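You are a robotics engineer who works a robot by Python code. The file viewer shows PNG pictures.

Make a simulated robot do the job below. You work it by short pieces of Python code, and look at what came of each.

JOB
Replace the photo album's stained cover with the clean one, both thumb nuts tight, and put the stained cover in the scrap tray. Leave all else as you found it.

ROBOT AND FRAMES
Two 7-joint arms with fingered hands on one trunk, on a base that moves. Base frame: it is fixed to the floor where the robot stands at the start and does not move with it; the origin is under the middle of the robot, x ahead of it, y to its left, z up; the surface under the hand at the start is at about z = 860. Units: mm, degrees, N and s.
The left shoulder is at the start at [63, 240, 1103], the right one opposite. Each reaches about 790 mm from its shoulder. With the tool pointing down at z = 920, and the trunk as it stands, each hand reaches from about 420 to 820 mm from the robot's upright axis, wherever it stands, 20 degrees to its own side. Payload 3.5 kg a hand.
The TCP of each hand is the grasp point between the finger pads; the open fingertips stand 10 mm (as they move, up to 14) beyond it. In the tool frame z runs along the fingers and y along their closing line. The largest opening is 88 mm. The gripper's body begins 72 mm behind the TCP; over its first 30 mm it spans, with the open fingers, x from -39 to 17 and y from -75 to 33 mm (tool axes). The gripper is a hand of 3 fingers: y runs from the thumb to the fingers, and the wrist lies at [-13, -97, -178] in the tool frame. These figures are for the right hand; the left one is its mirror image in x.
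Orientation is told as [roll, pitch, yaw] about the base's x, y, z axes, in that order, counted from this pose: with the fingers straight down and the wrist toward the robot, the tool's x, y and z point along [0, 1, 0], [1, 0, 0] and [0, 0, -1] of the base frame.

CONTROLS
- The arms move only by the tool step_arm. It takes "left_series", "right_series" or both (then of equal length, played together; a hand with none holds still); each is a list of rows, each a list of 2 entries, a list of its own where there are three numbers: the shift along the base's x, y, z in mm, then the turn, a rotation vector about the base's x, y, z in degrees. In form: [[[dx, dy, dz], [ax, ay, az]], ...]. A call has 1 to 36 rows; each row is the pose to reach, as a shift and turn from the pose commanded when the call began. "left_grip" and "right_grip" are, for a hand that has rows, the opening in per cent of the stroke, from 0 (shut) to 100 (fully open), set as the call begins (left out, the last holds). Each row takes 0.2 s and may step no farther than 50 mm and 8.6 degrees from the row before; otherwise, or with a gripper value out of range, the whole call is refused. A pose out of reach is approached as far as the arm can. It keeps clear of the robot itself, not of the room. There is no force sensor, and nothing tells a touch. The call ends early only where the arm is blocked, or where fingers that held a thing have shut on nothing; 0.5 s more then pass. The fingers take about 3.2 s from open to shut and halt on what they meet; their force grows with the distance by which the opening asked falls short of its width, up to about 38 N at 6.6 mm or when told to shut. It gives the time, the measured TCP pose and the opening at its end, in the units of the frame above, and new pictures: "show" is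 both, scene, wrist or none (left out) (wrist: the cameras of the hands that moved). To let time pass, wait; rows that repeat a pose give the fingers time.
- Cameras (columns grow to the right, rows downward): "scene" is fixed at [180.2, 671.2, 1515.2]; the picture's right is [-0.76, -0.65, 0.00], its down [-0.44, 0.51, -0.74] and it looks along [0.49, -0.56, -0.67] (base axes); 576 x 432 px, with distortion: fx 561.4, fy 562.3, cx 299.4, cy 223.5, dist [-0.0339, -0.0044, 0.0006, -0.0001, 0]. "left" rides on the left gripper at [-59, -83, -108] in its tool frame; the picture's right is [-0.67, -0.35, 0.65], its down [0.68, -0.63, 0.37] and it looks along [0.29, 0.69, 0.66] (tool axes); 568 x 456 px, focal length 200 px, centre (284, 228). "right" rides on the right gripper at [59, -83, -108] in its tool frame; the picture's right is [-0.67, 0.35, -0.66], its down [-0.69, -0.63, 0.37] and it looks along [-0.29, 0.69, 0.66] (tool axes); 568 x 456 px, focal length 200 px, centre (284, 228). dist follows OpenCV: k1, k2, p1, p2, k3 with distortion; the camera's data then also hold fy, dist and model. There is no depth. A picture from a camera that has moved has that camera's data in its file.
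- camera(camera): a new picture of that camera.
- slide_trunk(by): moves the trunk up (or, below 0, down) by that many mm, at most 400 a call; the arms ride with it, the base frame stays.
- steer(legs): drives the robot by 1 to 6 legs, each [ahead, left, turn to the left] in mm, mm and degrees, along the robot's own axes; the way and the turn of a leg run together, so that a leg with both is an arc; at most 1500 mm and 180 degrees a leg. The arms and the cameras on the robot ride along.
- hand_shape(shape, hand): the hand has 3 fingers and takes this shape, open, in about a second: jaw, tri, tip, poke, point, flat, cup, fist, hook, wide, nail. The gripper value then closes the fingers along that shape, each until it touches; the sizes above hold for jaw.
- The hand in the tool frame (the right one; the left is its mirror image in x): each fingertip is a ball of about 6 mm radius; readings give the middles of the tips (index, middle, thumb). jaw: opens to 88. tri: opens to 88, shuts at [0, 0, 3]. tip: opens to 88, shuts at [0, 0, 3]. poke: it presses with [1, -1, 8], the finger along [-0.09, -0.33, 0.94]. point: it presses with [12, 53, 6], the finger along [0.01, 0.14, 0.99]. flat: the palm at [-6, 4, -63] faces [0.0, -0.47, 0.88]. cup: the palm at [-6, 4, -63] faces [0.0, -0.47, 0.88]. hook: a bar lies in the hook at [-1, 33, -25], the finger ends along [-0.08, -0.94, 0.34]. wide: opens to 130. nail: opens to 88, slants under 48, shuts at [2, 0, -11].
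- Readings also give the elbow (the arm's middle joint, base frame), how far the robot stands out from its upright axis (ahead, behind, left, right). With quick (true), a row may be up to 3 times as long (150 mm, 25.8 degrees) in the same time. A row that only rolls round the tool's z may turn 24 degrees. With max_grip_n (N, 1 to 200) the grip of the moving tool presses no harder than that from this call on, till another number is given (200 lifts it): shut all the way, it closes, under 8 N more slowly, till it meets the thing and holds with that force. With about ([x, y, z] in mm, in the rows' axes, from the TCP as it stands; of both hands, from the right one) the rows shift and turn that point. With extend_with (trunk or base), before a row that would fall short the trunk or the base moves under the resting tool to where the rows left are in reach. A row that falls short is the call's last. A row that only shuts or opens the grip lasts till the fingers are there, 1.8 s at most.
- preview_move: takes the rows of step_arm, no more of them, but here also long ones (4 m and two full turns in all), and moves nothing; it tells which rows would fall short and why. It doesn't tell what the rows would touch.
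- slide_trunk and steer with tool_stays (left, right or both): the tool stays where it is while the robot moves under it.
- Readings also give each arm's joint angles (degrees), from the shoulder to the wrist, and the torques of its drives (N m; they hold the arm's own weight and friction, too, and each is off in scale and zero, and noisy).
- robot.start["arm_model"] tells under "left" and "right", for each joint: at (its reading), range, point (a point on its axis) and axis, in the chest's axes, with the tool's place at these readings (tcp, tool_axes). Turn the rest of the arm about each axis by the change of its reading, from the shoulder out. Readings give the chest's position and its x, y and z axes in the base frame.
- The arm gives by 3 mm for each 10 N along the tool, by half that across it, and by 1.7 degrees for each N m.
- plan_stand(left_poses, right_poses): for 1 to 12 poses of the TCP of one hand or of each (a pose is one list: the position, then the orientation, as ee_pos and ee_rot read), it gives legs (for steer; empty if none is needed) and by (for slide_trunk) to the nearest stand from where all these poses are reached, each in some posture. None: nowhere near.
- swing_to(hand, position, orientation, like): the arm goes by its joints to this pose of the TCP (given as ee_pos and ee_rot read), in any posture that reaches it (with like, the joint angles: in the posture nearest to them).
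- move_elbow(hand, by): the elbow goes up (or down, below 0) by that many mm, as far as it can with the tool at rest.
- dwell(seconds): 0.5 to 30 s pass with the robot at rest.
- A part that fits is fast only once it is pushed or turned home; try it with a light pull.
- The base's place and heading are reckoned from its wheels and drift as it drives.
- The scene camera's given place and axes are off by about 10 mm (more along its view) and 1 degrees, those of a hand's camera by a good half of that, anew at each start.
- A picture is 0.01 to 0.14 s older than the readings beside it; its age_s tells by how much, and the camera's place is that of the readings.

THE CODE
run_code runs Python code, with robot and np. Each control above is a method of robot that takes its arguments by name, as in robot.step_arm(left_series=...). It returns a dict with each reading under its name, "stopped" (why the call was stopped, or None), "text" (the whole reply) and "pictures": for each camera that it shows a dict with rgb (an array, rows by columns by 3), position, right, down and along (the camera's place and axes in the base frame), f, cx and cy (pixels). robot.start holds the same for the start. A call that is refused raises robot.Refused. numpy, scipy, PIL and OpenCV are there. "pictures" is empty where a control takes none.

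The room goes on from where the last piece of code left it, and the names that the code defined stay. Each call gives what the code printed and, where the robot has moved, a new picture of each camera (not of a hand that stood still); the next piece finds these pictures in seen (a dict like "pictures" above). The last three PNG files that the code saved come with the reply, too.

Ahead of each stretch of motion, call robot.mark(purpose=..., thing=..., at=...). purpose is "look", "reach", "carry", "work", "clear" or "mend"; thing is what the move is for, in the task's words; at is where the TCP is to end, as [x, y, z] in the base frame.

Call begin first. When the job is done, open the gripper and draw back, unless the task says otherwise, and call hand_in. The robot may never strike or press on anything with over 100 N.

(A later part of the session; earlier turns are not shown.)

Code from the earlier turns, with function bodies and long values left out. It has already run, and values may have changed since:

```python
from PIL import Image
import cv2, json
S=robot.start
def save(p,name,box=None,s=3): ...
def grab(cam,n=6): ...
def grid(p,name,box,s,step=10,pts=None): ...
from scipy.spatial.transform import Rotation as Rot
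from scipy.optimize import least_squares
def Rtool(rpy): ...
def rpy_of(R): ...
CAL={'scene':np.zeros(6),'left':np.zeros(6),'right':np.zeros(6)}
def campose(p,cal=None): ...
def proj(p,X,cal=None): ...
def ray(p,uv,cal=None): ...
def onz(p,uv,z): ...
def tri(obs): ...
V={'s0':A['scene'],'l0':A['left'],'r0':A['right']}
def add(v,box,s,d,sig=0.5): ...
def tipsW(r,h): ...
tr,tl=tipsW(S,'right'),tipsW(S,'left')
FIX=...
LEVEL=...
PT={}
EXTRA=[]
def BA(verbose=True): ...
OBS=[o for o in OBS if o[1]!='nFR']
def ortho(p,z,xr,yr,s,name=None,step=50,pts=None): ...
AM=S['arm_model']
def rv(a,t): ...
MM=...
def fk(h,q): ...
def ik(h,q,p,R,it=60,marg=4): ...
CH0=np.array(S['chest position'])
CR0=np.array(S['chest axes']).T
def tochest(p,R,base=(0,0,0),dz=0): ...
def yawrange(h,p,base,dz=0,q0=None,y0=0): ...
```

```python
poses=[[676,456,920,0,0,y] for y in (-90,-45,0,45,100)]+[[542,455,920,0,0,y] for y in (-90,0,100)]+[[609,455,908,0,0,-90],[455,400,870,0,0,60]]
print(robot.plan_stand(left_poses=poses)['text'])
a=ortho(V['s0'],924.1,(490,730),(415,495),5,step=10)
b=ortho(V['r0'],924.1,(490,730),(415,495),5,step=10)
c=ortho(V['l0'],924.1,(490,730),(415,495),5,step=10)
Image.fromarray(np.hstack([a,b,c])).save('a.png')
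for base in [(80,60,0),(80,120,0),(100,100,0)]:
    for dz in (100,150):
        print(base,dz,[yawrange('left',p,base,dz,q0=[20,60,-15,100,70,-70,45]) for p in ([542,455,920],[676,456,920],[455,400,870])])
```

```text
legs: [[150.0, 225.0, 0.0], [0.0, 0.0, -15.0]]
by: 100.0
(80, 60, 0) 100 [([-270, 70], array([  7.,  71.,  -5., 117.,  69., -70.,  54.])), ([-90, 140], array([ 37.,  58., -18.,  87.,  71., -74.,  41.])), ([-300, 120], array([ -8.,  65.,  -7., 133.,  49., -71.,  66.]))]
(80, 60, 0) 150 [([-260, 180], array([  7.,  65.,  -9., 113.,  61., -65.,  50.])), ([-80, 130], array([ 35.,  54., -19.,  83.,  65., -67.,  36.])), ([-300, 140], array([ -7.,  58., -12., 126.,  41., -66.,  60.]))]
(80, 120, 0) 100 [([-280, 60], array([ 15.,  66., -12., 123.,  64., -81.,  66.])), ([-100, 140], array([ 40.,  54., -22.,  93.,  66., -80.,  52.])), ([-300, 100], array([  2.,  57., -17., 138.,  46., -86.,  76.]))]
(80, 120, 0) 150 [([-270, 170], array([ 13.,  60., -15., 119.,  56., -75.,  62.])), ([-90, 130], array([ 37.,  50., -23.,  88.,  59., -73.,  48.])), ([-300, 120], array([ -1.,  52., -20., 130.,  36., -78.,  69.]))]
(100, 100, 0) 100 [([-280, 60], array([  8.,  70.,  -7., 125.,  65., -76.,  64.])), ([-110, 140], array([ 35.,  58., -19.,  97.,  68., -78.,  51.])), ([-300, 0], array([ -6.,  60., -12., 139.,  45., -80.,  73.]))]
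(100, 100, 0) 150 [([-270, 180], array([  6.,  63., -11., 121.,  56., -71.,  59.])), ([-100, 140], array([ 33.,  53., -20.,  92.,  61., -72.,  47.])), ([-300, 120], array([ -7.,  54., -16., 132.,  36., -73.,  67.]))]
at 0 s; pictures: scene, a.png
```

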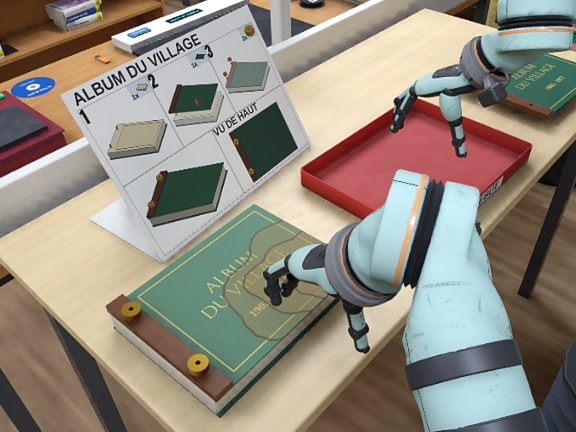

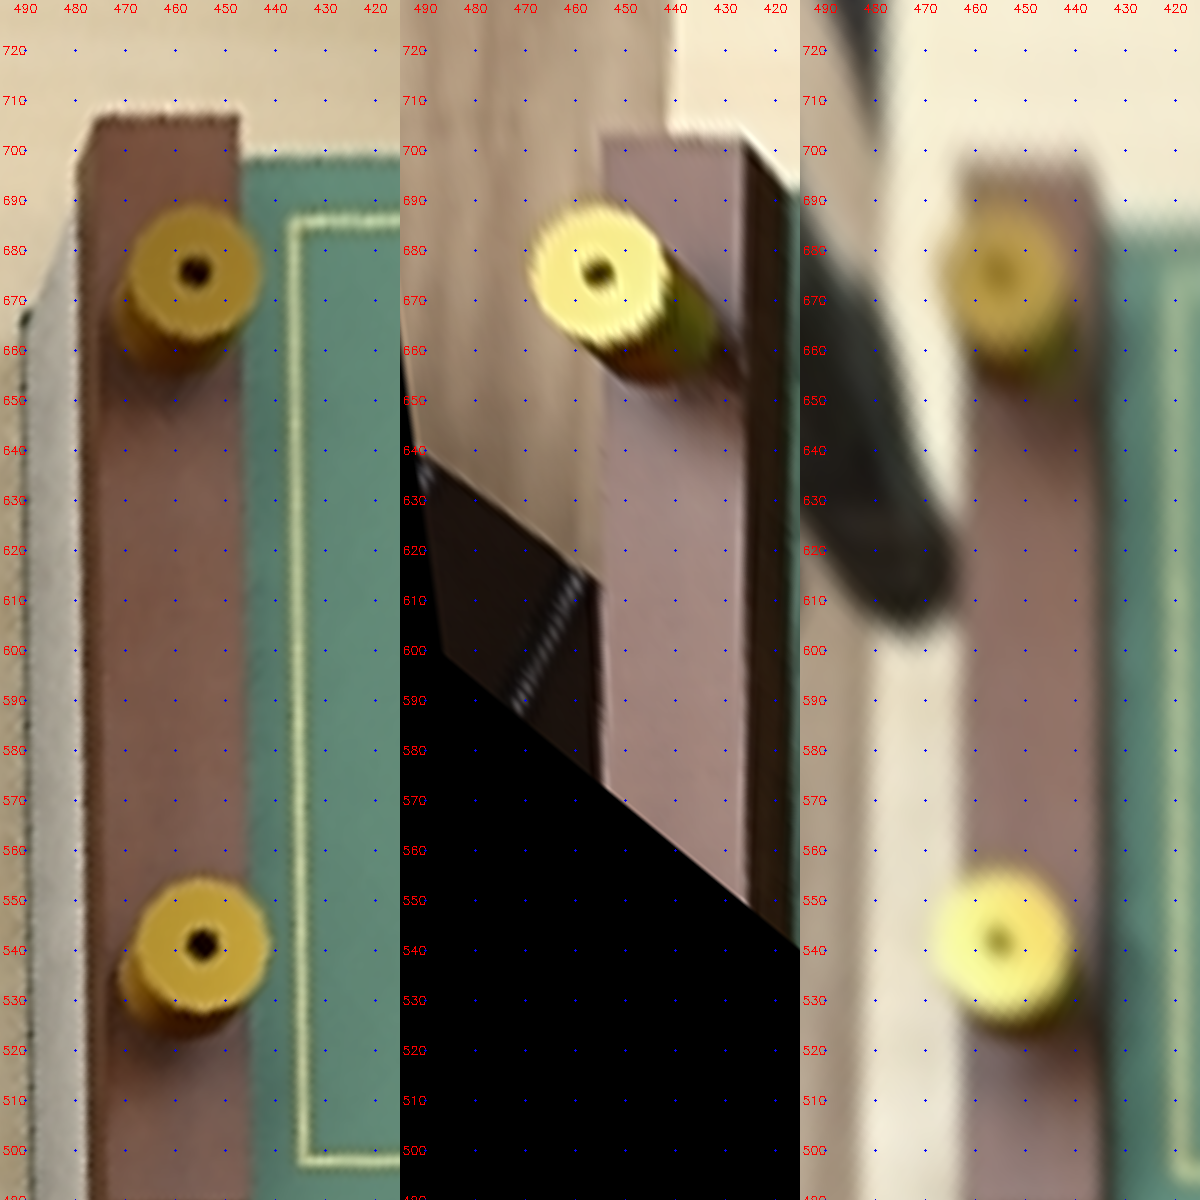

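```python
STAND={'s0':0,'l0':0,'r0':0}
def snap(tag,cams=('scene','left','right'),n=4,stand=None):
    for c in cams:
        p=grab(c,n); p['cam']=c; p['stand']=CUR if c!='scene' else 0; V[c[0]+str(tag)]=p
def rd(r,h='left'):
    print('t',r['time_s'],'stop',r['stopped'],'pos',r[h+'_ee_pos'],'rot',r[h+'_ee_rot'],'gap',r[h+'_finger_gap'],'\n tips',r[h+'_fingertips'],'\n q',r[h+'_joint angles'],'tq',r[h+'_joint torques'],'elbow',r[h+'_elbow'])
CUR=0
RD={}
robot.mark(purpose='reach',thing='thumb nut',at=[479,494,1216])
r=robot.slide_trunk(by=130); print(r['text']); RD[1]=r
snap(1)
r=robot.steer(legs=[[90,90,0]]); print(r['text']); RD[2]=r
CUR=1
snap(2)
```

```text
time_s: 2.2
left_ee_pos: [389.9, 404.3, 1214.6]
left_ee_rot: [0.1, 0.1, 0.0]
left_finger_gap: 87.6
left_shape: jaw
left_fingertips: [[-5.0, 48.6, 1.7], [9.1, 50.3, 2.9], [-0.3, -50.9, 1.0]]
left_joint angles: [-8.8, 100.1, 35.6, 117.4, 117.3, -88.5, 57.9]
left_joint torques: [4.61, 10.33, 5.92, -2.29, -0.11, 0.08, -0.09]
left_elbow: [45.0, 534.3, 1307.9]
right_ee_pos: [462.4, 84.8, 1229.9]
right_ee_rot: [0.0, 0.0, -0.1]
right_finger_gap: 87.8
right_shape: jaw
right_fingertips: [[5.2, 49.2, 2.0], [-8.8, 49.3, 3.0], [0.0, -49.9, 1.5]]
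right_joint angles: [133.5, 28.2, -98.2, 88.8, -108.3, 82.3, -115.6]
right_joint torques: [11.95, 6.0, 4.42, -3.68, -0.28, 0.0, -0.01]
right_elbow: [273.4, -198.6, 1464.6]
trunk travel left (down, up): [-318.0, 137.0]
robot x, y, heading: [-1.3, -0.6, 0.2]
stands out: [526.0, 230.0, 607.0, 292.0]
chest position: [-13.1, 1.9, 1242.6]
chest axes: [[0.9986, -0.0001, -0.0533], [0.0, 1.0, -0.002], [0.0533, 0.002, 0.9986]]
time_s: 4.1
left_ee_pos: [481.3, 494.8, 1215.2]
left_ee_rot: [0.0, 0.0, 0.0]
left_finger_gap: 87.6
left_shape: jaw
left_fingertips: [[-5.0, 48.6, 1.7], [9.1, 50.3, 2.9], [-0.3, -50.9, 1.0]]
left_joint angles: [-8.8, 100.0, 36.1, 117.6, 117.5, -88.9, 58.2]
left_joint torques: [3.95, 9.58, 5.86, -1.97, -0.08, 0.12, -0.04]
left_elbow: [135.4, 623.6, 1307.5]
right_ee_pos: [553.8, 175.5, 1230.1]
right_ee_rot: [0.0, 0.0, -0.1]
right_finger_gap: 87.8
right_shape: jaw
right_fingertips: [[5.2, 49.2, 2.0], [-8.8, 49.3, 3.0], [0.0, -49.9, 1.5]]
right_joint angles: [133.7, 28.5, -98.1, 89.2, -108.3, 82.4, -115.4]
right_joint torques: [12.04, 5.88, 4.6, -3.74, -0.44, -0.12, 0.05]
right_elbow: [361.1, -110.4, 1468.0]
trunk travel left (down, up): [-317.0, 137.0]
robot x, y, heading: [93.1, 89.6, -0.1]
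stands out: [527.0, 259.0, 609.0, 290.0]
chest position: [80.5, 94.3, 1242.0]
chest axes: [[0.9985, 0.0002, -0.0551], [-0.0003, 1.0, -0.0034], [0.0551, 0.0034, 0.9985]]
at 4 s; pictures: scene, right, left
```

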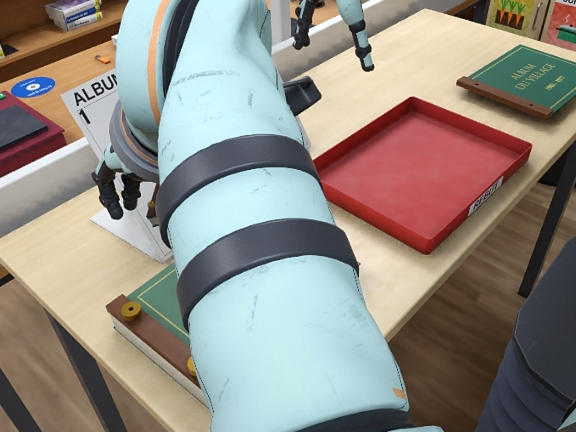

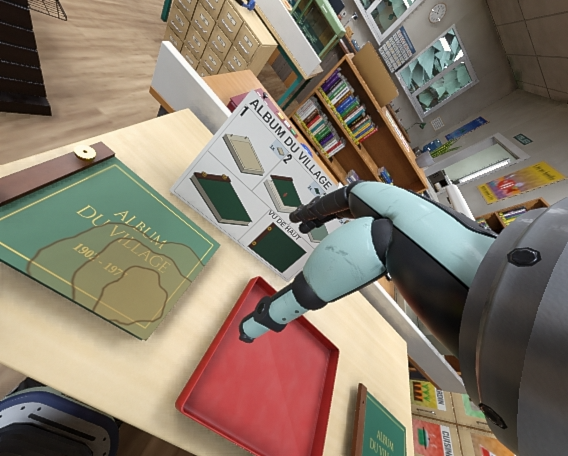

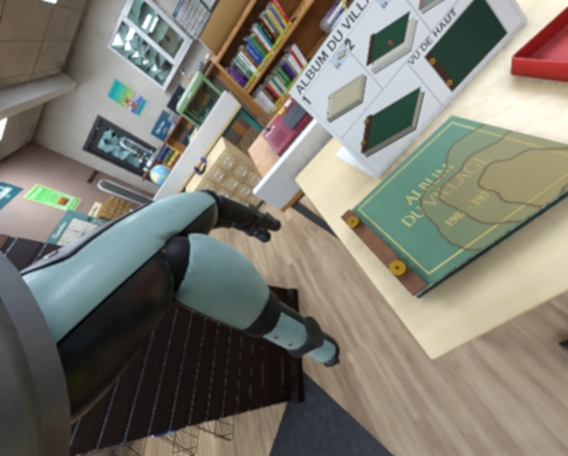

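```python
CMD={h:[np.array(r[h+'_ee_pos'],float),Rtool(r[h+'_ee_rot'])] for h in ('left','right')}
def rowof(h,p,R):
    return [(np.array(p)-CMD[h][0]).tolist(),np.degrees(Rot.from_matrix(R@CMD[h][1].T).as_rotvec()).tolist()]
def prev(h,poses):
    return robot.preview_move(**{h+'_series':[rowof(h,p,Rtool(o)) for p,o in poses]})['text']
for P in ([542,455],[676,456]):
    print(prev('left',[(P+[980],[0,0,-100]),(P+[922],[0,0,-100])]+[(P+[922],[0,0,y]) for y in range(-80,181,20)]))
    print(prev('left',[(P+[980],[0,0,-100]),(P+[922],[0,0,-100])]+[(P+[922],[0,0,y]) for y in range(-110,-241,-10)]))
save(V['s1'],'a.png',s=2)
save(V['s2'],'b.png',(440,20,576,140),s=9)
```

```text
left hand would fall short: row 16 (row 16: joint 7 at its end (1 is at the shoulder); short by 1.0 mm and 5.0 degrees; another posture of the arm reaches the last pose; with extend_with the robot looks for a place from which the rows are in reach)
left fingertips at the last pose, as now bent (base frame): [[490.0, 458.0, 923.0], [489.0, 444.0, 922.0], [589.0, 453.0, 924.0]]
every row is in reach
left fingertips at the last pose, as now bent (base frame): [[519.0, 498.0, 923.0], [506.0, 492.0, 922.0], [564.0, 409.0, 924.0]]
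left hand would fall short: row 1, 2, 3, 13, 14, 15, 16 (row 1: the arm is stretched; short by 24.0 mm and 8.0 degrees; the last pose is in reach with the trunk moved by -200.0 mm; with extend_with the robot looks for a place from which the rows are in reach)
left fingertips at the last pose, as now bent (base frame): [[624.0, 459.0, 923.0], [623.0, 445.0, 922.0], [723.0, 454.0, 924.0]]
left hand would fall short: row 1, 2, 3, 4, 5, 6, 7, 8, 9, 10, 11, 12, 13, 14, 15, 16 (row 1: the arm is stretched; short by 24.0 mm and 8.0 degrees; the last pose is in reach with the trunk moved by -100.0 mm; with extend_with the robot looks for a place from which the rows are in reach)
left fingertips at the last pose, as now bent (base frame): [[653.0, 499.0, 923.0], [640.0, 493.0, 922.0], [698.0, 410.0, 924.0]]
at 4 s; pictures: scene, a.png, b.png
```

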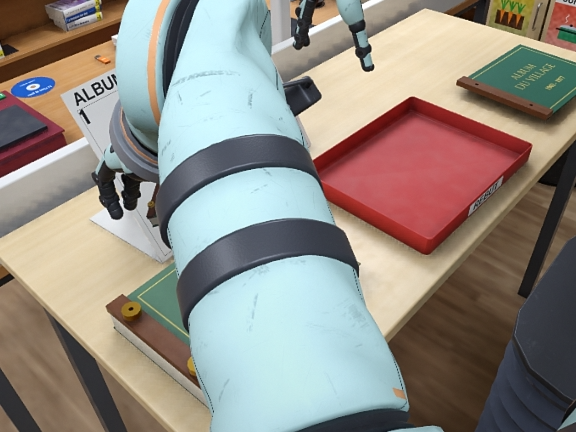

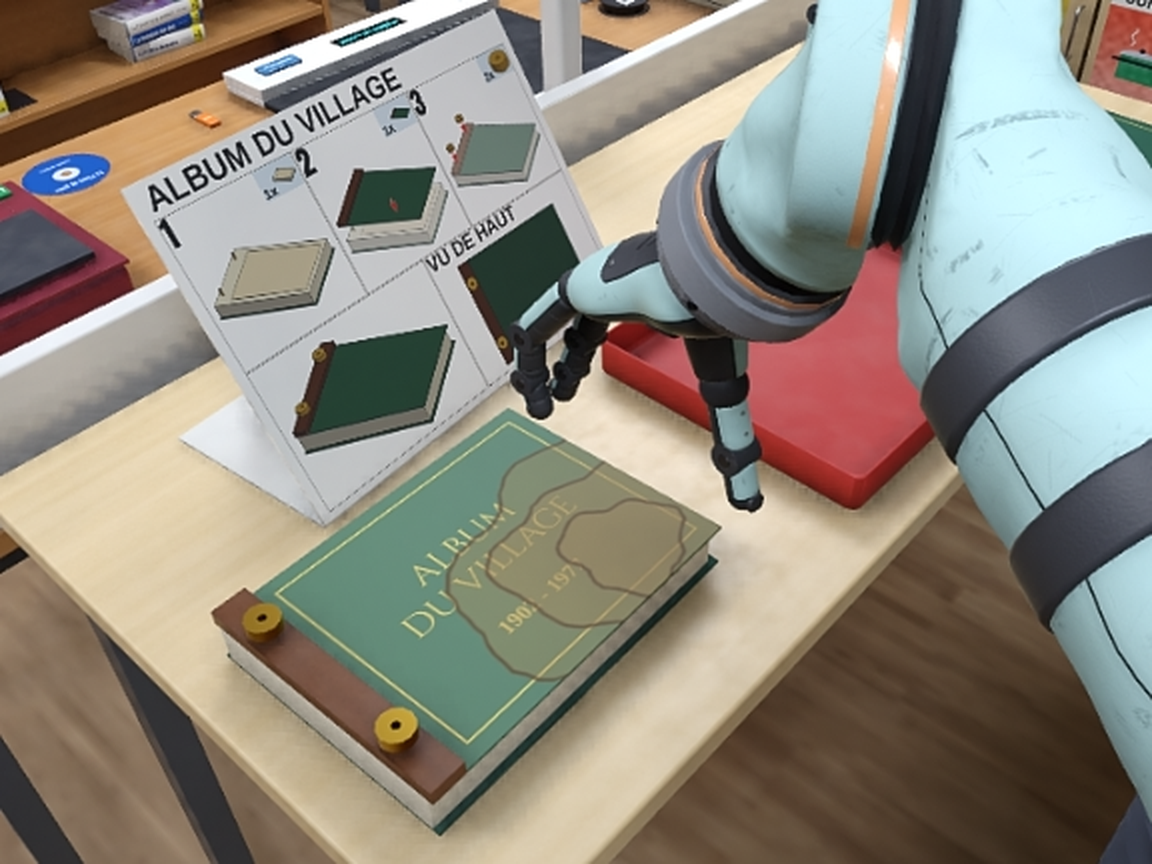

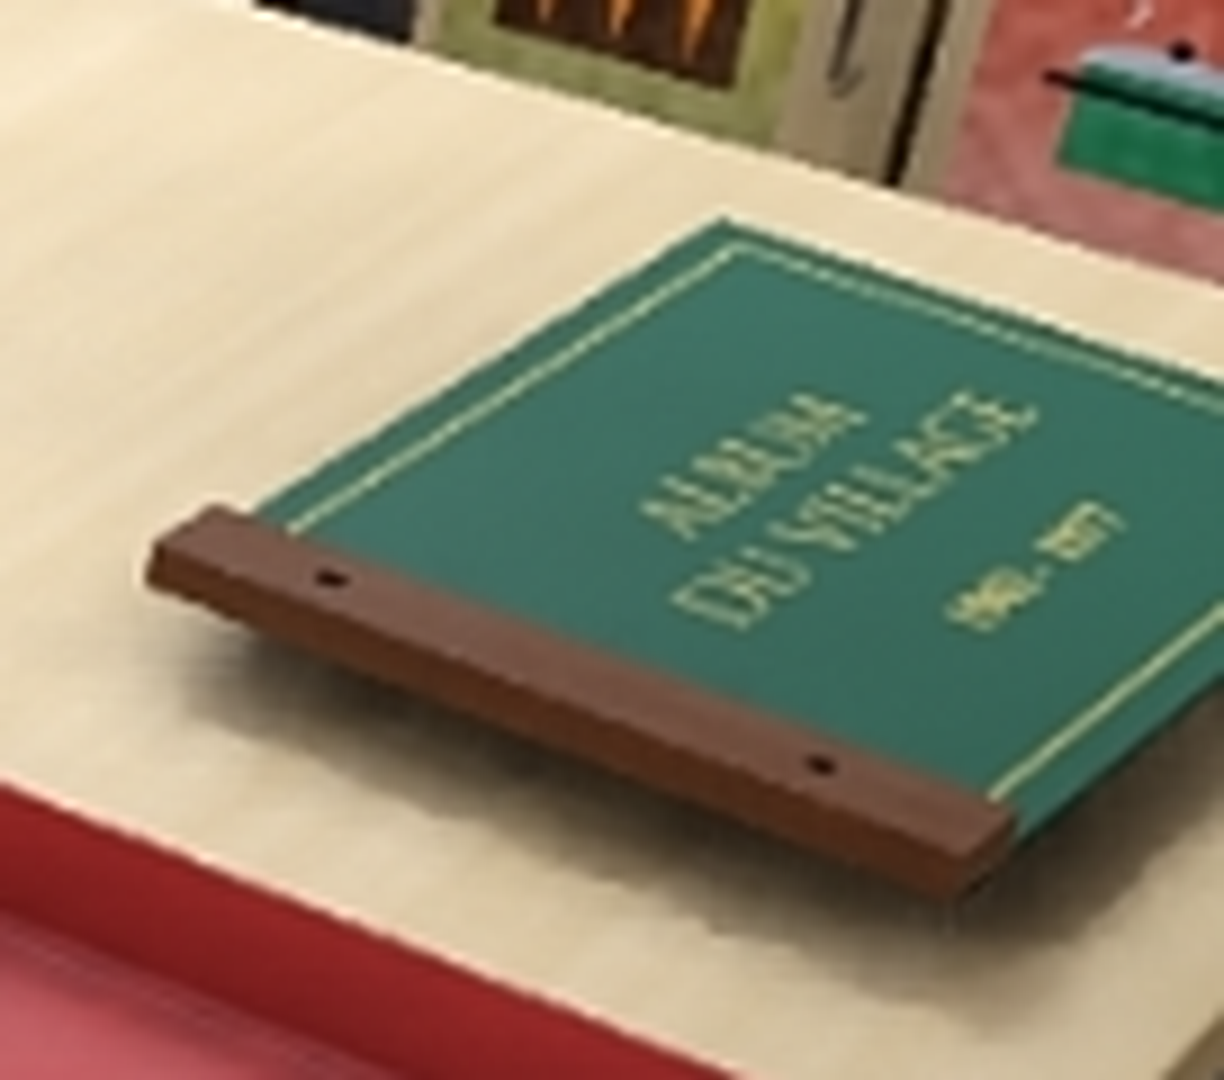

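```python
CY={'left':np.array([0.,0,0]),'right':np.array([0.,0,-0.1])}  # commanded rpy, unwrapped
LAST=[r]
def path(h,wps,vmax=35,wmax=8.2,ease=True,nmin=1):
    P=[np.r_[CMD[h][0],CY[h]]]+[np.r_[p,o] for p,o in wps]; P=np.array(P,float)
    L=np.array([max(np.linalg.norm(b[:3]-a[:3])/vmax,np.linalg.norm(b[3:]-a[3:])/wmax,1e-6) for a,b in zip(P[:-1],P[1:])])
    T=np.r_[0,np.cumsum(L)]; tot=T[-1]
    n=max(nmin,int(np.ceil(tot-1e-6)))
    w=np.ones(n)
    if ease and tot>2:
        n=max(nmin,int(np.ceil(tot+1))); w=np.ones(n); w[0]=w[-1]=0.5
    s=np.cumsum(w)/w.sum()*tot
    return [np.array([np.interp(t,T,P[:,j]) for j in range(6)]) for t in s]
def play(paths,quiet=False,**kw):
    n=max(len(p) for p in paths.values())
    paths={h:list(p)+[p[-1]]*(n-len(p)) for h,p in paths.items()}
    for i in range(0,n,36):
        a={h+'_series':[rowof(h,q[:3],Rtool(q[3:])) for q in p[i:i+36]] for h,p in paths.items()}
        r=robot.step_arm(**a,**kw); LAST[0]=r
        for h,p in paths.items():
            q=p[i:i+36][-1]; CMD[h]=[q[:3].copy(),Rtool(q[3:])]; CY[h]=q[3:].copy()
        if r['stopped']:
            print('STOPPED',r['text']); break
    if not quiet:
        for h in paths: print(h,'cmd',CMD[h][0],CY[h]); rd(r,h)
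    return r
def go(h,wps,vmax=35,wmax=8.2,grip=None,nmin=1,ease=True,**kw):
    if grip is not None: kw[h+'_grip']=grip
    return play({h:path(h,wps,vmax,wmax,ease,nmin)},**kw)
robot.mark(purpose='reach',thing='near thumb nut',at=[542,455,922])
r=go('left',[([535,460,1040],[0,0,-90])],grip=55); RD[3]=r
snap(3,('scene','left'))
```

```text
left cmd [ 535.  460. 1040.] [  0.   0. -90.]
t 7.4 stop None pos [532.5, 458.4, 1042.1] rot [0.2, -0.2, -89.9] gap 46.6 
 tips [[-5.0, 30.4, 3.0], [8.9, 30.6, 3.3], [1.5, -30.9, 2.6]] 
 q [36.9, 69.6, -20.4, 85.2, 145.9, -110.5, -37.0] tq [8.86, 10.88, 6.13, 1.85, 0.31, 0.22, -0.01] elbow [262.7, 591.4, 1173.3]
at 7 s; pictures: scene, left
```

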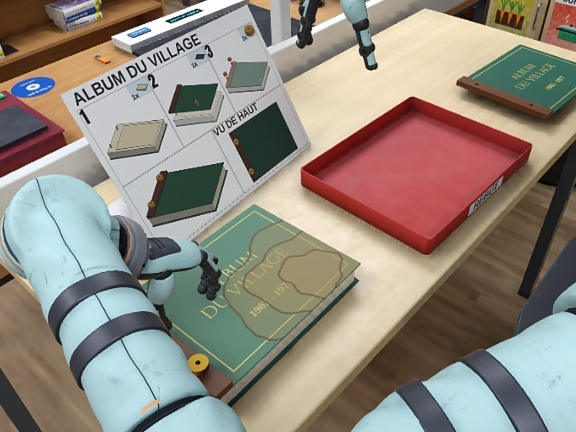

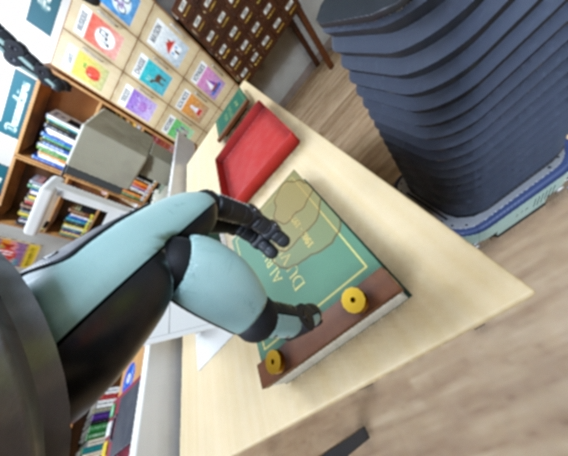

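```python
CMD['left'][0]+= [-2.5,-1.6,2.1]
P=[542,455]
t=prev('left',[(P+[955],[0,0,-180]),(P+[922],[0,0,-180])]+[(P+[922],[0,0,y]) for y in range(-160,161,20)]); print(t)
if t.startswith('every'):
    r=go('left',[([542,455,955],[0,0,-180])]); RD[4]=r
    snap(4,('scene','left'))
```

```text
every row is in reach
left fingertips at the last pose, as now bent (base frame): [[515.0, 469.0, 920.0], [511.0, 456.0, 920.0], [570.0, 443.0, 921.0]]
left cmd [542. 455. 955.] [   0.    0. -180.]
t 10.3 stop None pos [541.0, 454.5, 954.7] rot [0.2, -0.2, 179.8] gap 46.6 
 tips [[-5.0, 30.4, 3.0], [8.9, 30.6, 3.3], [0.0, -30.4, 2.0]] 
 q [67.3, 56.3, -71.6, 64.4, 158.3, -144.3, -101.0] tq [12.45, 7.29, 5.28, 0.2, 0.02, -0.05, 0.01] elbow [369.4, 512.8, 1206.1]
at 10 s; pictures: scene, left
```

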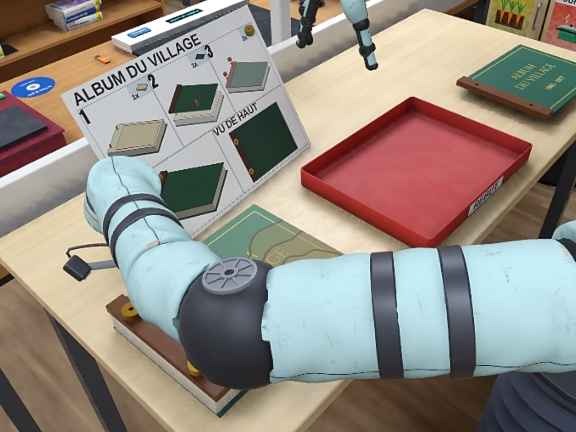

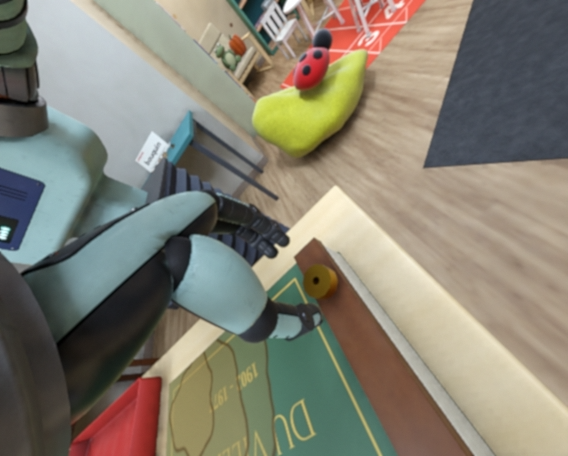

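```python
ST={0:np.zeros(3),1:np.zeros(3)}   # reading frame -> world: dx,dy,dyaw about PIV
PIV=np.array([600,400,0.])
for k in ('s0','l0','r0'): V[k]['stand']=0
def st_T(s):
    R=rv([0,0,1],np.radians(s[2])); return R,PIV-R@PIV+np.r_[s[:2],0]
def toW(X,k=None):
    R,t=st_T(ST[CUR if k is None else k]); return np.asarray(X)@R.T+t
def toR(X,k=None):
    R,t=st_T(ST[CUR if k is None else k]); return (np.asarray(X)-t)@R
def campose(p,cal=None):
    if cal is None: cal=CAL[p['cam']]
    if '_R' not in p:
        R=np.array([p['right'],p['down'],p['along']]).T
        u,s,vt=np.linalg.svd(R); p['_R']=u@vt
    R=p['_R']; c=np.array(p['position'])+R@cal[:3]; R=R@Rot.from_rotvec(np.radians(cal[3:6])).as_matrix()
    if 'err' in p:
        E=Rot.from_rotvec(np.radians(p['err'][3:])).as_matrix(); c=p['tcp']+p['err'][:3]+E@(c-p['tcp']); R=E@R
    Rs,t=st_T(ST[p.get('stand',0)])
    return Rs@c+t,Rs@R
RD[0]=S
def patch(p,X,e1,e2,half,res):
    g=np.arange(-half,half+1e-6,res); a,b=np.meshgrid(g,g); P=X+a.reshape(-1,1)*e1+b.reshape(-1,1)*e2
    c,R=campose(p)
    if ((P-c)@R[:,2]).min()<20: return None
    uv=proj(p,P); H,W=p['rgb'].shape[:2]
    if uv.min()<1 or uv[:,0].max()>W-2 or uv[:,1].max()>H-2: return None
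    return cv2.remap(p['rgb'].astype(np.float32),uv[:,0].reshape(a.shape).astype(np.float32),uv[:,1].reshape(a.shape).astype(np.float32),cv2.INTER_CUBIC)
def match(ref,p,X,e1,e2,half=12,sr=8,res=0.5,Xp=None,f1=None,f2=None):
    if Xp is None: Xp,f1,f2=X,e1,e2
    T=patch(ref,X,e1,e2,half,res); I=patch(p,Xp,f1,f2,half+sr,res)
    if T is None or I is None: return None,0
    T=cv2.GaussianBlur(T,(0,0),1.2/res); I=cv2.GaussianBlur(I,(0,0),1.0/res)
    m=cv2.matchTemplate(I,T,cv2.TM_CCOEFF_NORMED); j,i=np.unravel_index(m.argmax(),m.shape)
    if min(i,j)<1 or max(i,j)>=m.shape[0]-1: return None,0
    di=(m[j,i-1]-m[j,i+1])/(2*(m[j,i-1]-2*m[j,i]+m[j,i+1])); dj=(m[j-1,i]-m[j+1,i])/(2*(m[j-1,i]-2*m[j,i]+m[j+1,i]))
    return proj(p,Xp+((i+di)*res-sr)*f1+((j+dj)*res-sr)*f2),m[j,i]
ex,ey,ez=np.eye(3)
pp=np.array([PT[n] for n in PT if n[0]=='p' and n!='p12']); u_,s_,vt_=np.linalg.svd(pp-pp.mean(0))
AUTO={}
for n in ['gFL','gNL','gFR','gNR']: AUTO['a'+n]=('s1',PT[n].copy(),ex,ey,9)
for i,uv in enumerate([(209,310),(214,285),(232,285),(253,258),(256,309),(283,272),(318,262),(341,268),(300,312),(268,338),(275,222),(280,252),(318,295)]):
    AUTO['ac%d'%i]=('s1',onz(V['s1'],uv,PT['gFL'][2]),ex,ey,13)
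for n in ['p1','p2','p3','p4','p8','p11','p12','p14','p15','p16']: AUTO['a'+n]=('s0',PT[n].copy(),vt_[0],vt_[1],20)
for n,(v,X,_,_,_) in AUTO.items():
    PT[n]=X.copy(); OBS.append((v,n,proj(V[v],X),0.25))
LEVEL[0]+= [n for n in AUTO if n[1] in 'gc']
def autoadd(v,names=None,thr=0.9,sr=8):
    global OBS
    OBS=[o for o in OBS if not(o[0]==v and o[1] in AUTO)]; k=0
    for n,(rv_,X,e1,e2,half) in AUTO.items():
        if names is not None and n not in names: continue
        uv0=[o[2] for o in OBS if o[0]==rv_ and o[1]==n][0]
        c,d=ray(V[rv_],uv0); nn=np.cross(e1,e2); X=c+d*((PT[n]-c)@nn)/(d@nn)
        uv,sc=match(V[rv_],V[v],X,e1,e2,half,sr)
        if uv is not None and sc>thr: OBS.append((v,n,uv,0.3)); k+=1
    print(v,k,end='; ')
def BA(verbose=(),free=('scene','left','right')):
    from scipy.sparse import lil_matrix
    names=sorted({o[1] for o in OBS}); ix={n:i for i,n in enumerate(names)}
    for n in names:
        if n not in PT:
            ob=[(V[o[0]],o[2]) for o in OBS if o[1]==n]; PT[n]=tri(ob) if len({o[0][0] if o[0][0]=='s' else o[0] for o in OBS if o[1]==n})>1 else onz(ob[0][0],ob[0][1],900)
    cams=['scene','left','right']; byv={}
    for o in OBS: byv.setdefault(o[0],[]).append(o)
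    hv=[v for v in byv if v[0]!='s']; sts=sorted({V[v]['stand'] for v in hv}-{0})
    for v in hv:
        V[v].setdefault('err',np.zeros(6)); V[v]['tcp']=np.array(RD[int(v[1:])][V[v]['cam']+'_ee_pos'])
    x0=np.concatenate([CAL[c] for c in cams]+[ST[s] for s in sts]+[V[v]['err'] for v in hv]+[PT[n] for n in names])
    pri=np.r_[8,8,14,.8,.8,.8, 6,6,8,.5,.5,.5, 6,6,8,.5,.5,.5,[6,6,.6]*len(sts),[.4,.4,.4,.1,.1,.1]*len(hv)]; N=len(pri)
    pre={v:(np.array([ix[o[1]] for o in os]),np.array([o[2] for o in os]),np.array([o[3] for o in os])[:,None]) for v,os in byv.items()}
    def res(x,lab=None):
        for i,c in enumerate(cams): CAL[c]=x[6*i:6*i+6].copy()
        for i,s in enumerate(sts): ST[s]=x[18+3*i:21+3*i].copy()
        k=18+3*len(sts)
        for i,v in enumerate(hv): V[v]['err']=x[k+6*i:k+6*i+6].copy()
        X=x[N:].reshape(-1,3); r=[x[:N]/pri]
        for v,(ii,uv,sg) in pre.items():
            e=proj(V[v],X[ii])-uv
            if lab is not None: lab+=[(v,o[1],ee) for o,ee in zip(byv[v],e)]
            r.append((e/sg).ravel())
        for v,P,uv,s in FIX:
            e=proj(V[v],P)-uv; r.append(e/s/1.5)
            if lab is not None: lab.append((v,'fix',e))
        for L in LEVEL:
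            z=X[[ix[n] for n in L if n in ix],2]; r.append((z-z.mean())/0.3)
        for f in EXTRA: r.append(np.atleast_1d(f(lambda n:X[ix[n]])))
        return np.concatenate(r)
    s=least_squares(res,x0,loss='soft_l1',f_scale=1.5,max_nfev=25,ftol=1e-5)
    sd=np.sqrt(np.diag(np.linalg.pinv(s.jac.T@s.jac))); lab=[]; res(s.x,lab)
    for i,c in enumerate(cams): print(c,CAL[c],sd[6*i:6*i+6])
    print('stands',ST); print({v:np.round(V[v]['err'],2).tolist() for v in hv})
    for n in names:
        PT[n]=s.x[N+3*ix[n]:N+3+3*ix[n]].copy()
        if n in verbose: print(n,PT[n],'reading frame',toR(PT[n]),sd[N+3*ix[n]:N+3+3*ix[n]])
    print('rms',np.sqrt(np.mean([e@e for _,_,e in lab])),'big:',[(v,n,np.round(e,1).tolist()) for v,n,e in lab if np.linalg.norm(e)>1.2])
for v in ['l0','r0','l1','r1','l2','r2','l3','l4']: autoadd(v)
grid(V['l3'],'a.png',(240,230,420,400),7,pts=proj(V['l3'],np.array([PT[n] for n in ['nutN','nutF','bNO','bNI','bFO','bFI']])))
grid(V['l4'],'b.png',(250,210,370,340),9,pts=proj(V['l4'],np.array([PT[n] for n in ['nutN','bNO','bNI']])))
```

```text
l0 16; r0 21; l1 15; r1 21; l2 18; r2 20; l3 9; l4 3;
at 10 s; pictures: a.png, b.png
```

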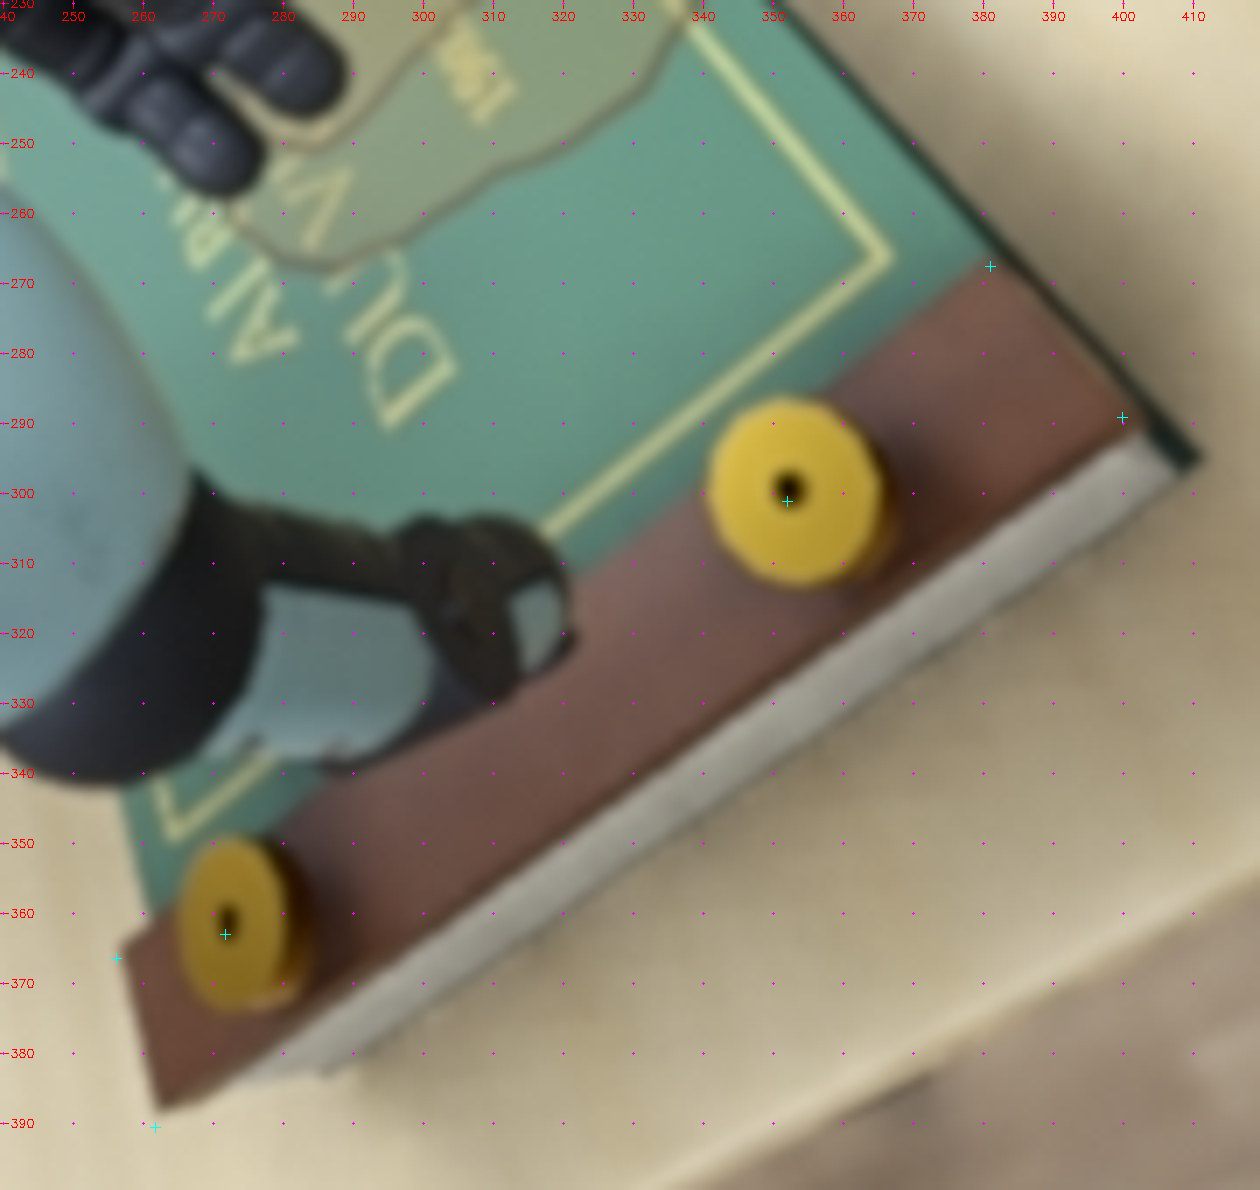

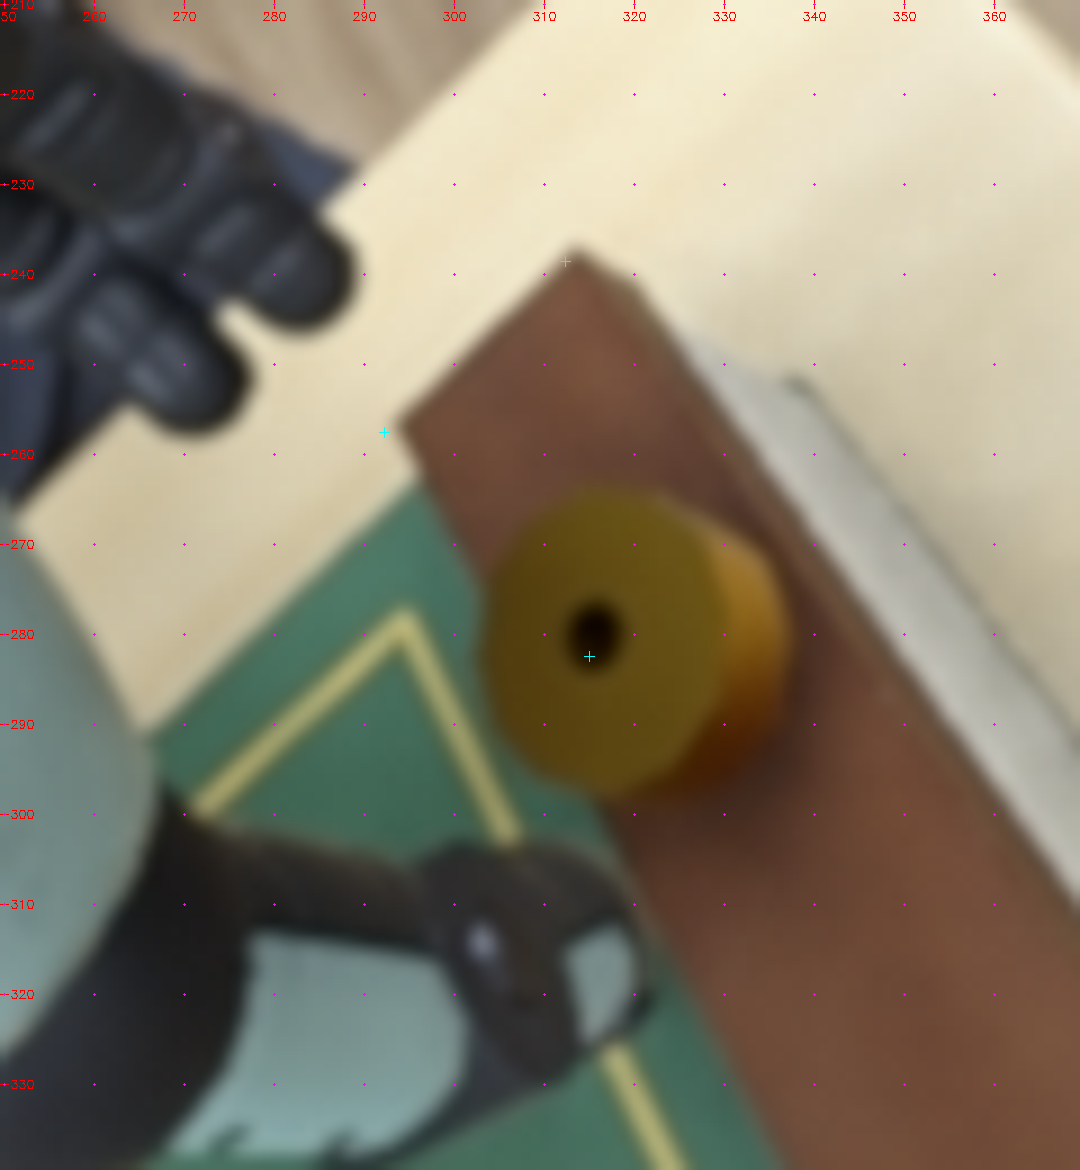

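```python
add('l3',(240,230),7,dict(nutN=(788,489),nutF=(227,921),bNI=(990,254),bFI=(119,947),bFO=(158,1113),gNL=(886,257)),0.3)
add('l4',(250,210),9,dict(nutN=(594,635),bNI=(397,426),bNO=(576,243),gNL=(404,618)),0.3)
t4=tipsW(RD[4],'left'); print(proj(V['l4'],t4))
# tip observations are tool-relative: express them through view l0
def tool2l0(t): return np.array(S['left_ee_pos'])+Rtool(S['left_ee_rot'])@np.array(t)
FIX+= [('l0',tool2l0(RD[4]['left_fingertips'][0]),(282.6,240.3),0.7),('l0',tool2l0(RD[4]['left_fingertips'][1]),(270.8,251.5),0.7)]
import time; t=time.time()
BA(['nutN','nutF','bNO','bNI','bFO','bFI','gNL','botNL','cFR','cNR']); print(time.time()-t)
```

```text
[[281.74 239.68]
 [270.37 251.23]
 [311.09 316.13]]
scene [  0.75   0.5  -10.55   0.23  -0.28   0.85] [1.7  1.45 1.55 0.1  0.15 0.12]
left [-0.83 -4.7   7.95 -0.29 -0.53  0.14] [0.6  0.55 0.66 0.13 0.11 0.12]
right [-2.29  1.49 -0.81 -0.58  0.28  0.4 ] [0.94 0.82 0.92 0.15 0.13 0.13]
stands {0: array([0., 0., 0.]), 1: array([0.66, 1.67, 0.05])}
{'r0': [0.09, -0.3, -0.1, -0.06, 0.03, -0.02], 'l0': [0.31, -0.35, -0.23, -0.0, 0.03, 0.02], 'l1': [-0.01, 0.16, 0.02, 0.09, -0.01, 0.02], 'r1': [-0.15, -0.01, 0.14, 0.0, -0.04, -0.01], 'l2': [-0.11, -0.34, 0.03, -0.1, 0.03, 0.02], 'r2': [0.04, 0.32, -0.05, 0.06, 0.01, -0.0], 'l3': [0.21, 0.3, -0.05, -0.03, -0.0, -0.02], 'l4': [-0.13, -0.27, 0.24, -0.03, 0.02, -0.04]}
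bFI [722.56 443.64 909.01] reading frame [721.94 441.87 909.01] [1.05 1.01 1.02]
bFO [722.14 472.78 909.01] reading frame [721.54 471.01 909.01] [1.06 1.04 1.02]
bNI [497.14 441.03 908.71] reading frame [496.52 439.44 908.71] [0.62 0.61 1.  ]
bNO [496.81 470.54 909.05] reading frame [496.21 468.95 909.05] [0.71 0.64 1.01]
botNL [497.96 470.14 858.33] reading frame [497.36 468.55 858.33] [1.31 0.91 2.37]
cFR [724.22 167.84 899.83] reading frame [723.38 166.07 899.83] [1.43 1.19 0.99]
cNR [498.68 165.9  899.85] reading frame [497.84 164.31 899.85] [0.89 0.79 0.99]
gNL [511.3  426.71 899.97] reading frame [510.67 425.11 899.97] [0.58 0.56 0.97]
nutF [677.7 457.6 924.4] reading frame [677.09 455.87 924.4 ] [0.93 0.91 0.98]
nutN [541.95 456.47 924.46] reading frame [541.33 454.85 924.46] [0.64 0.63 0.95]
rms 0.6054880996273068 big: [('s0', 's1n', [0.9, -1.0]), ('l0', 's1n', [-0.3, -1.2]), ('l0', 's2n', [-2.6, 0.1]), ('r0', 'fix', [1.6, -5.5]), ('l0', 'fix', [-1.4, -5.5]), ('s0', 'fix', [0.1, -2.2])]
3.9842045307159424
at 10 s; pictures: none, as the robot has not moved
```

```python
CMD['left'][0]+= [-0.6,-0.6,-0.2]
CT=np.array([1.8,0.6,0.])
def tcp_for(c,yaw,z,ct=None):
    p=np.r_[c[:2],z]-Rtool([0,0,yaw])@(CT if ct is None else ct); return p
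NN=toR(PT['nutN']); NF=toR(PT['nutF'])
r=go('left',[(tcp_for(NN,-180,921.7),[0,0,-180])],vmax=14)
r=go('left',[(CMD['left'][0],CY['left'])],grip=0); RD[5]=r
print(tipsW(r,'left')-NN, np.linalg.norm((tipsW(r,'left')-NN)[:,:2],axis=1))
snap(5,('left','right'))
grid(V['l5'],'b.png',(230,200,370,340),8,pts=proj(V['l5'],np.array([PT[n] for n in ['nutN','bNO','bNI']])))
```

```text
left cmd [541.93 456.65 921.7 ] [   0.    0. -180.]
t 11.3 stop None pos [542.9, 456.5, 923.3] rot [0.2, -0.2, 180.0] gap 46.6 
 tips [[-5.0, 30.4, 3.0], [8.9, 30.6, 3.3], [0.0, -30.4, 2.0]] 
 q [63.4, 52.8, -68.7, 59.9, 152.0, -142.1, -105.1] tq [12.45, 7.69, 4.88, 0.46, 0.0, -0.08, -0.01] elbow [367.8, 508.1, 1179.3]
left cmd [541.93 456.65 921.7 ] [   0.    0. -180.]
t 13.2 stop None pos [542.0, 458.2, 923.5] rot [0.2, -0.2, 180.0] gap 16.4 
 tips [[-4.8, 15.4, 3.2], [10.1, 14.7, 2.8], [-1.7, -15.1, 2.2]] 
 q [63.4, 52.8, -68.7, 60.0, 152.0, -142.1, -105.0] tq [13.61, 6.46, 5.08, 1.16, 0.34, 0.17, -0.09] elbow [367.8, 508.1, 1179.3]
[[-14.74   8.14  -4.13]
 [-14.04  -6.76  -3.68]
 [ 15.76   5.04  -3.22]] [16.84 15.59 16.55]
at 13 s; pictures: scene, left, b.png
```

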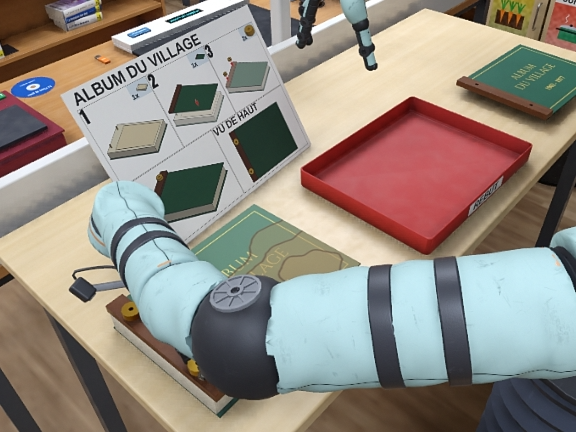

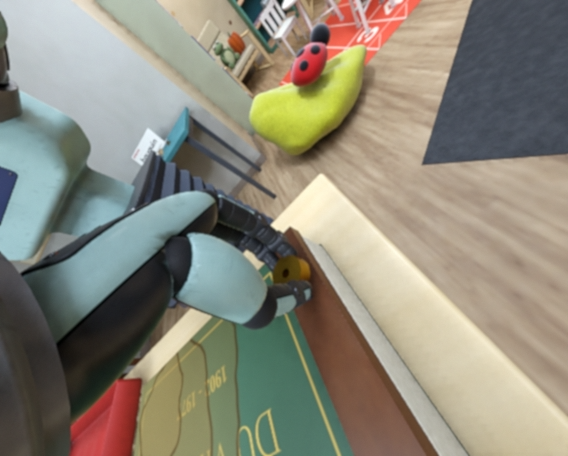

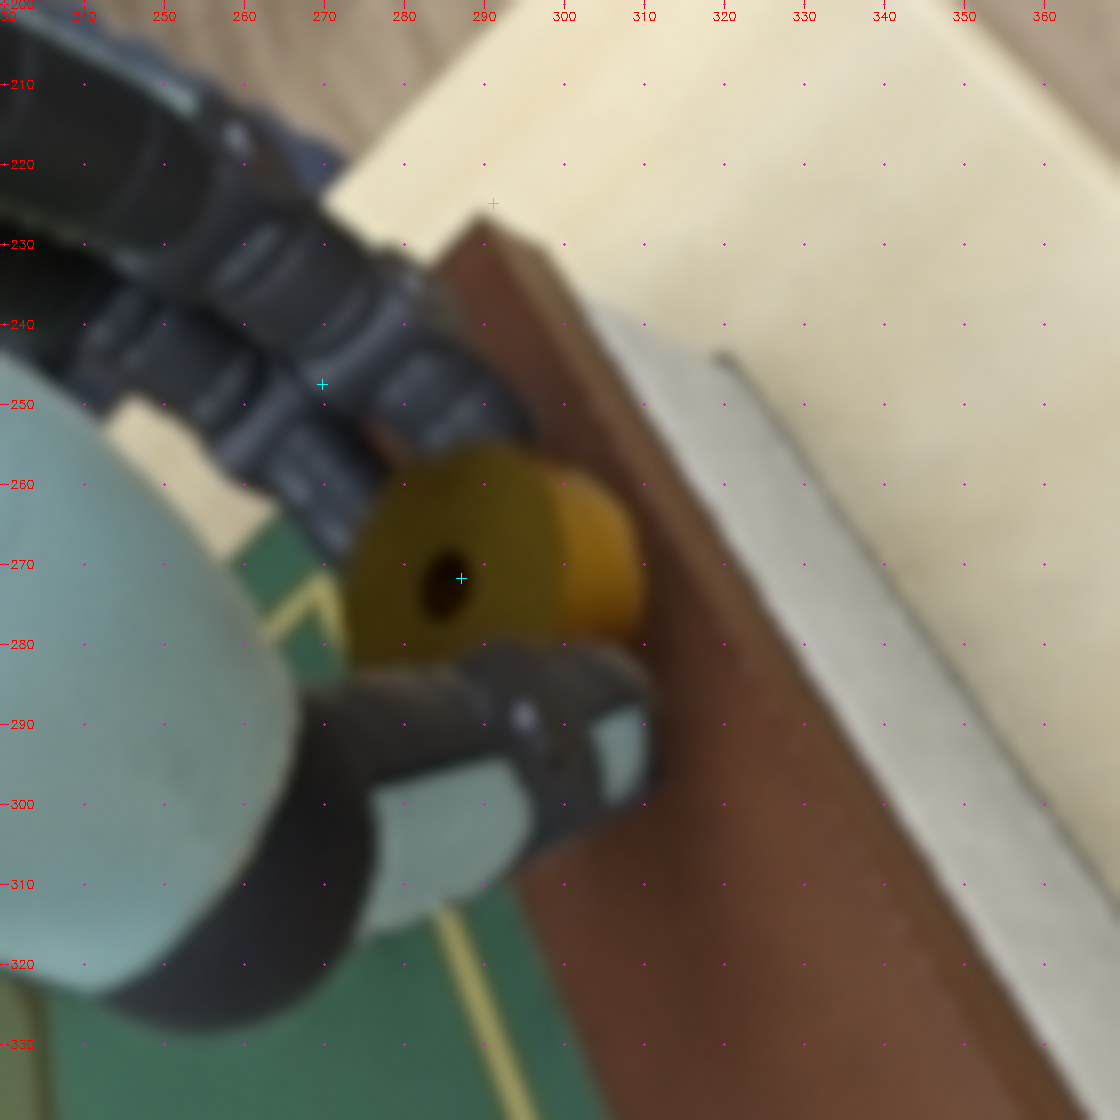

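```python
def camtool(h):
    p=V[h[0]+'0']; R=p['_R']; Rt=Rtool(S[h+'_ee_rot']); cal=CAL[h]
    return Rt.T@(np.array(p['position'])+R@cal[:3]-S[h+'_ee_pos']), Rt.T@R@Rot.from_rotvec(np.radians(cal[3:])).as_matrix()
def toolpt(uv,z,h='left'):
    c,R=camtool(h); d=R@np.array([(uv[0]+.5-284)/200.5,(uv[1]+.5-228)/200.5,1]); return c+d*(z-c[2])/d[2]
print(camtool('left')[0],[toolpt((285.1,272.8),z) for z in (-1,-2,-3)])
for k in range(6):
    print(k,Rtool(RD[k]['left_ee_rot']).T@(V['l%d'%k]['position']-RD[k]['left_ee_pos']), np.array(RD[k]['chest position'])+np.array(RD[k]['chest axes']).T@fk('left',RD[k]['left_joint angles'])[0]-RD[k]['left_ee_pos'])
def turn(c,y0,y1,z0,z1,step=8.2,ct=None,**kw):
    n=int(np.ceil(abs(y1-y0)/step)); 
    return play({'left':[np.r_[tcp_for(c,y0+(y1-y0)*i/n,z0+(z1-z0)*i/n,ct),0,0,y0+(y1-y0)*i/n] for i in range(1,n+1)]},**kw)
robot.mark(purpose='work',thing='near thumb nut',at=[541,455,924])
r=turn(NN,-180,-130,921.7,922.0); RD[6]=r
snap(6)
def albumcheck(v,ref='s1',names=('agFL','agNL','agFR','agNR','ac0','ac6')):
    out={}
    for n in names:
        _,X,e1,e2,half=AUTO[n]; uv,sc=match(V[ref],V[v],PT[n],e1,e2,half)
        if uv is not None and sc>0.85: out[n]=np.round((onz(V[v],uv,PT[n][2])-PT[n])[:2],1).tolist()
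    print(v,out)
albumcheck('s6'); albumcheck('r6','r2')
grid(V['l6'],'b.png',(230,200,370,340),8,pts=proj(V['l6'],np.array([PT[n] for n in ['nutN','bNO','bNI']])))
```

```text
[ -59.14  -75.03 -105.22] [array([ 3.37,  2.08, -1.  ]), array([ 2.77,  1.34, -2.  ]), array([ 2.17,  0.6 , -3.  ])]
0 [ -58.75  -83.8  -108.2 ] [-1.7  -0.99  3.11]
1 [ -60.21  -83.79 -108.16] [-3.87 -2.53  2.97]
2 [ -58.9  -82.8 -107.4] [-2.74 -1.55  2.53]
3 [ -59.78  -82.23 -106.9 ] [-3.35 -2.42  3.2 ]
4 [ -58.02  -84.12 -107.3 ] [-1.86 -1.33  4.67]
5 [ -55.83  -83.63 -106.69] [-2.2  -2.72  2.81]
left cmd [540.34 456.47 922.  ] [   0.    0. -130.]
t 15.0 stop None pos [540.8, 457.7, 922.1] rot [-0.3, -0.3, -129.9] gap 14.2 
 tips [[-5.1, 14.0, 3.2], [11.2, 13.3, 3.5], [1.0, -16.5, 2.4]] 
 q [57.2, 60.5, -63.3, 60.4, 155.2, -116.1, -84.0] tq [12.11, 7.11, 5.71, 1.33, 0.63, 0.52, -0.11] elbow [337.7, 541.4, 1181.2]
s6 {'agFR': [0.0, -0.0], 'agNR': [-0.1, -0.1]}
r6 {'agFL': [0.9, 1.5], 'agFR': [1.6, 1.6], 'agNR': [1.5, 1.1], 'ac0': [1.2, 1.6]}
at 15 s; pictures: scene, left, b.png
```

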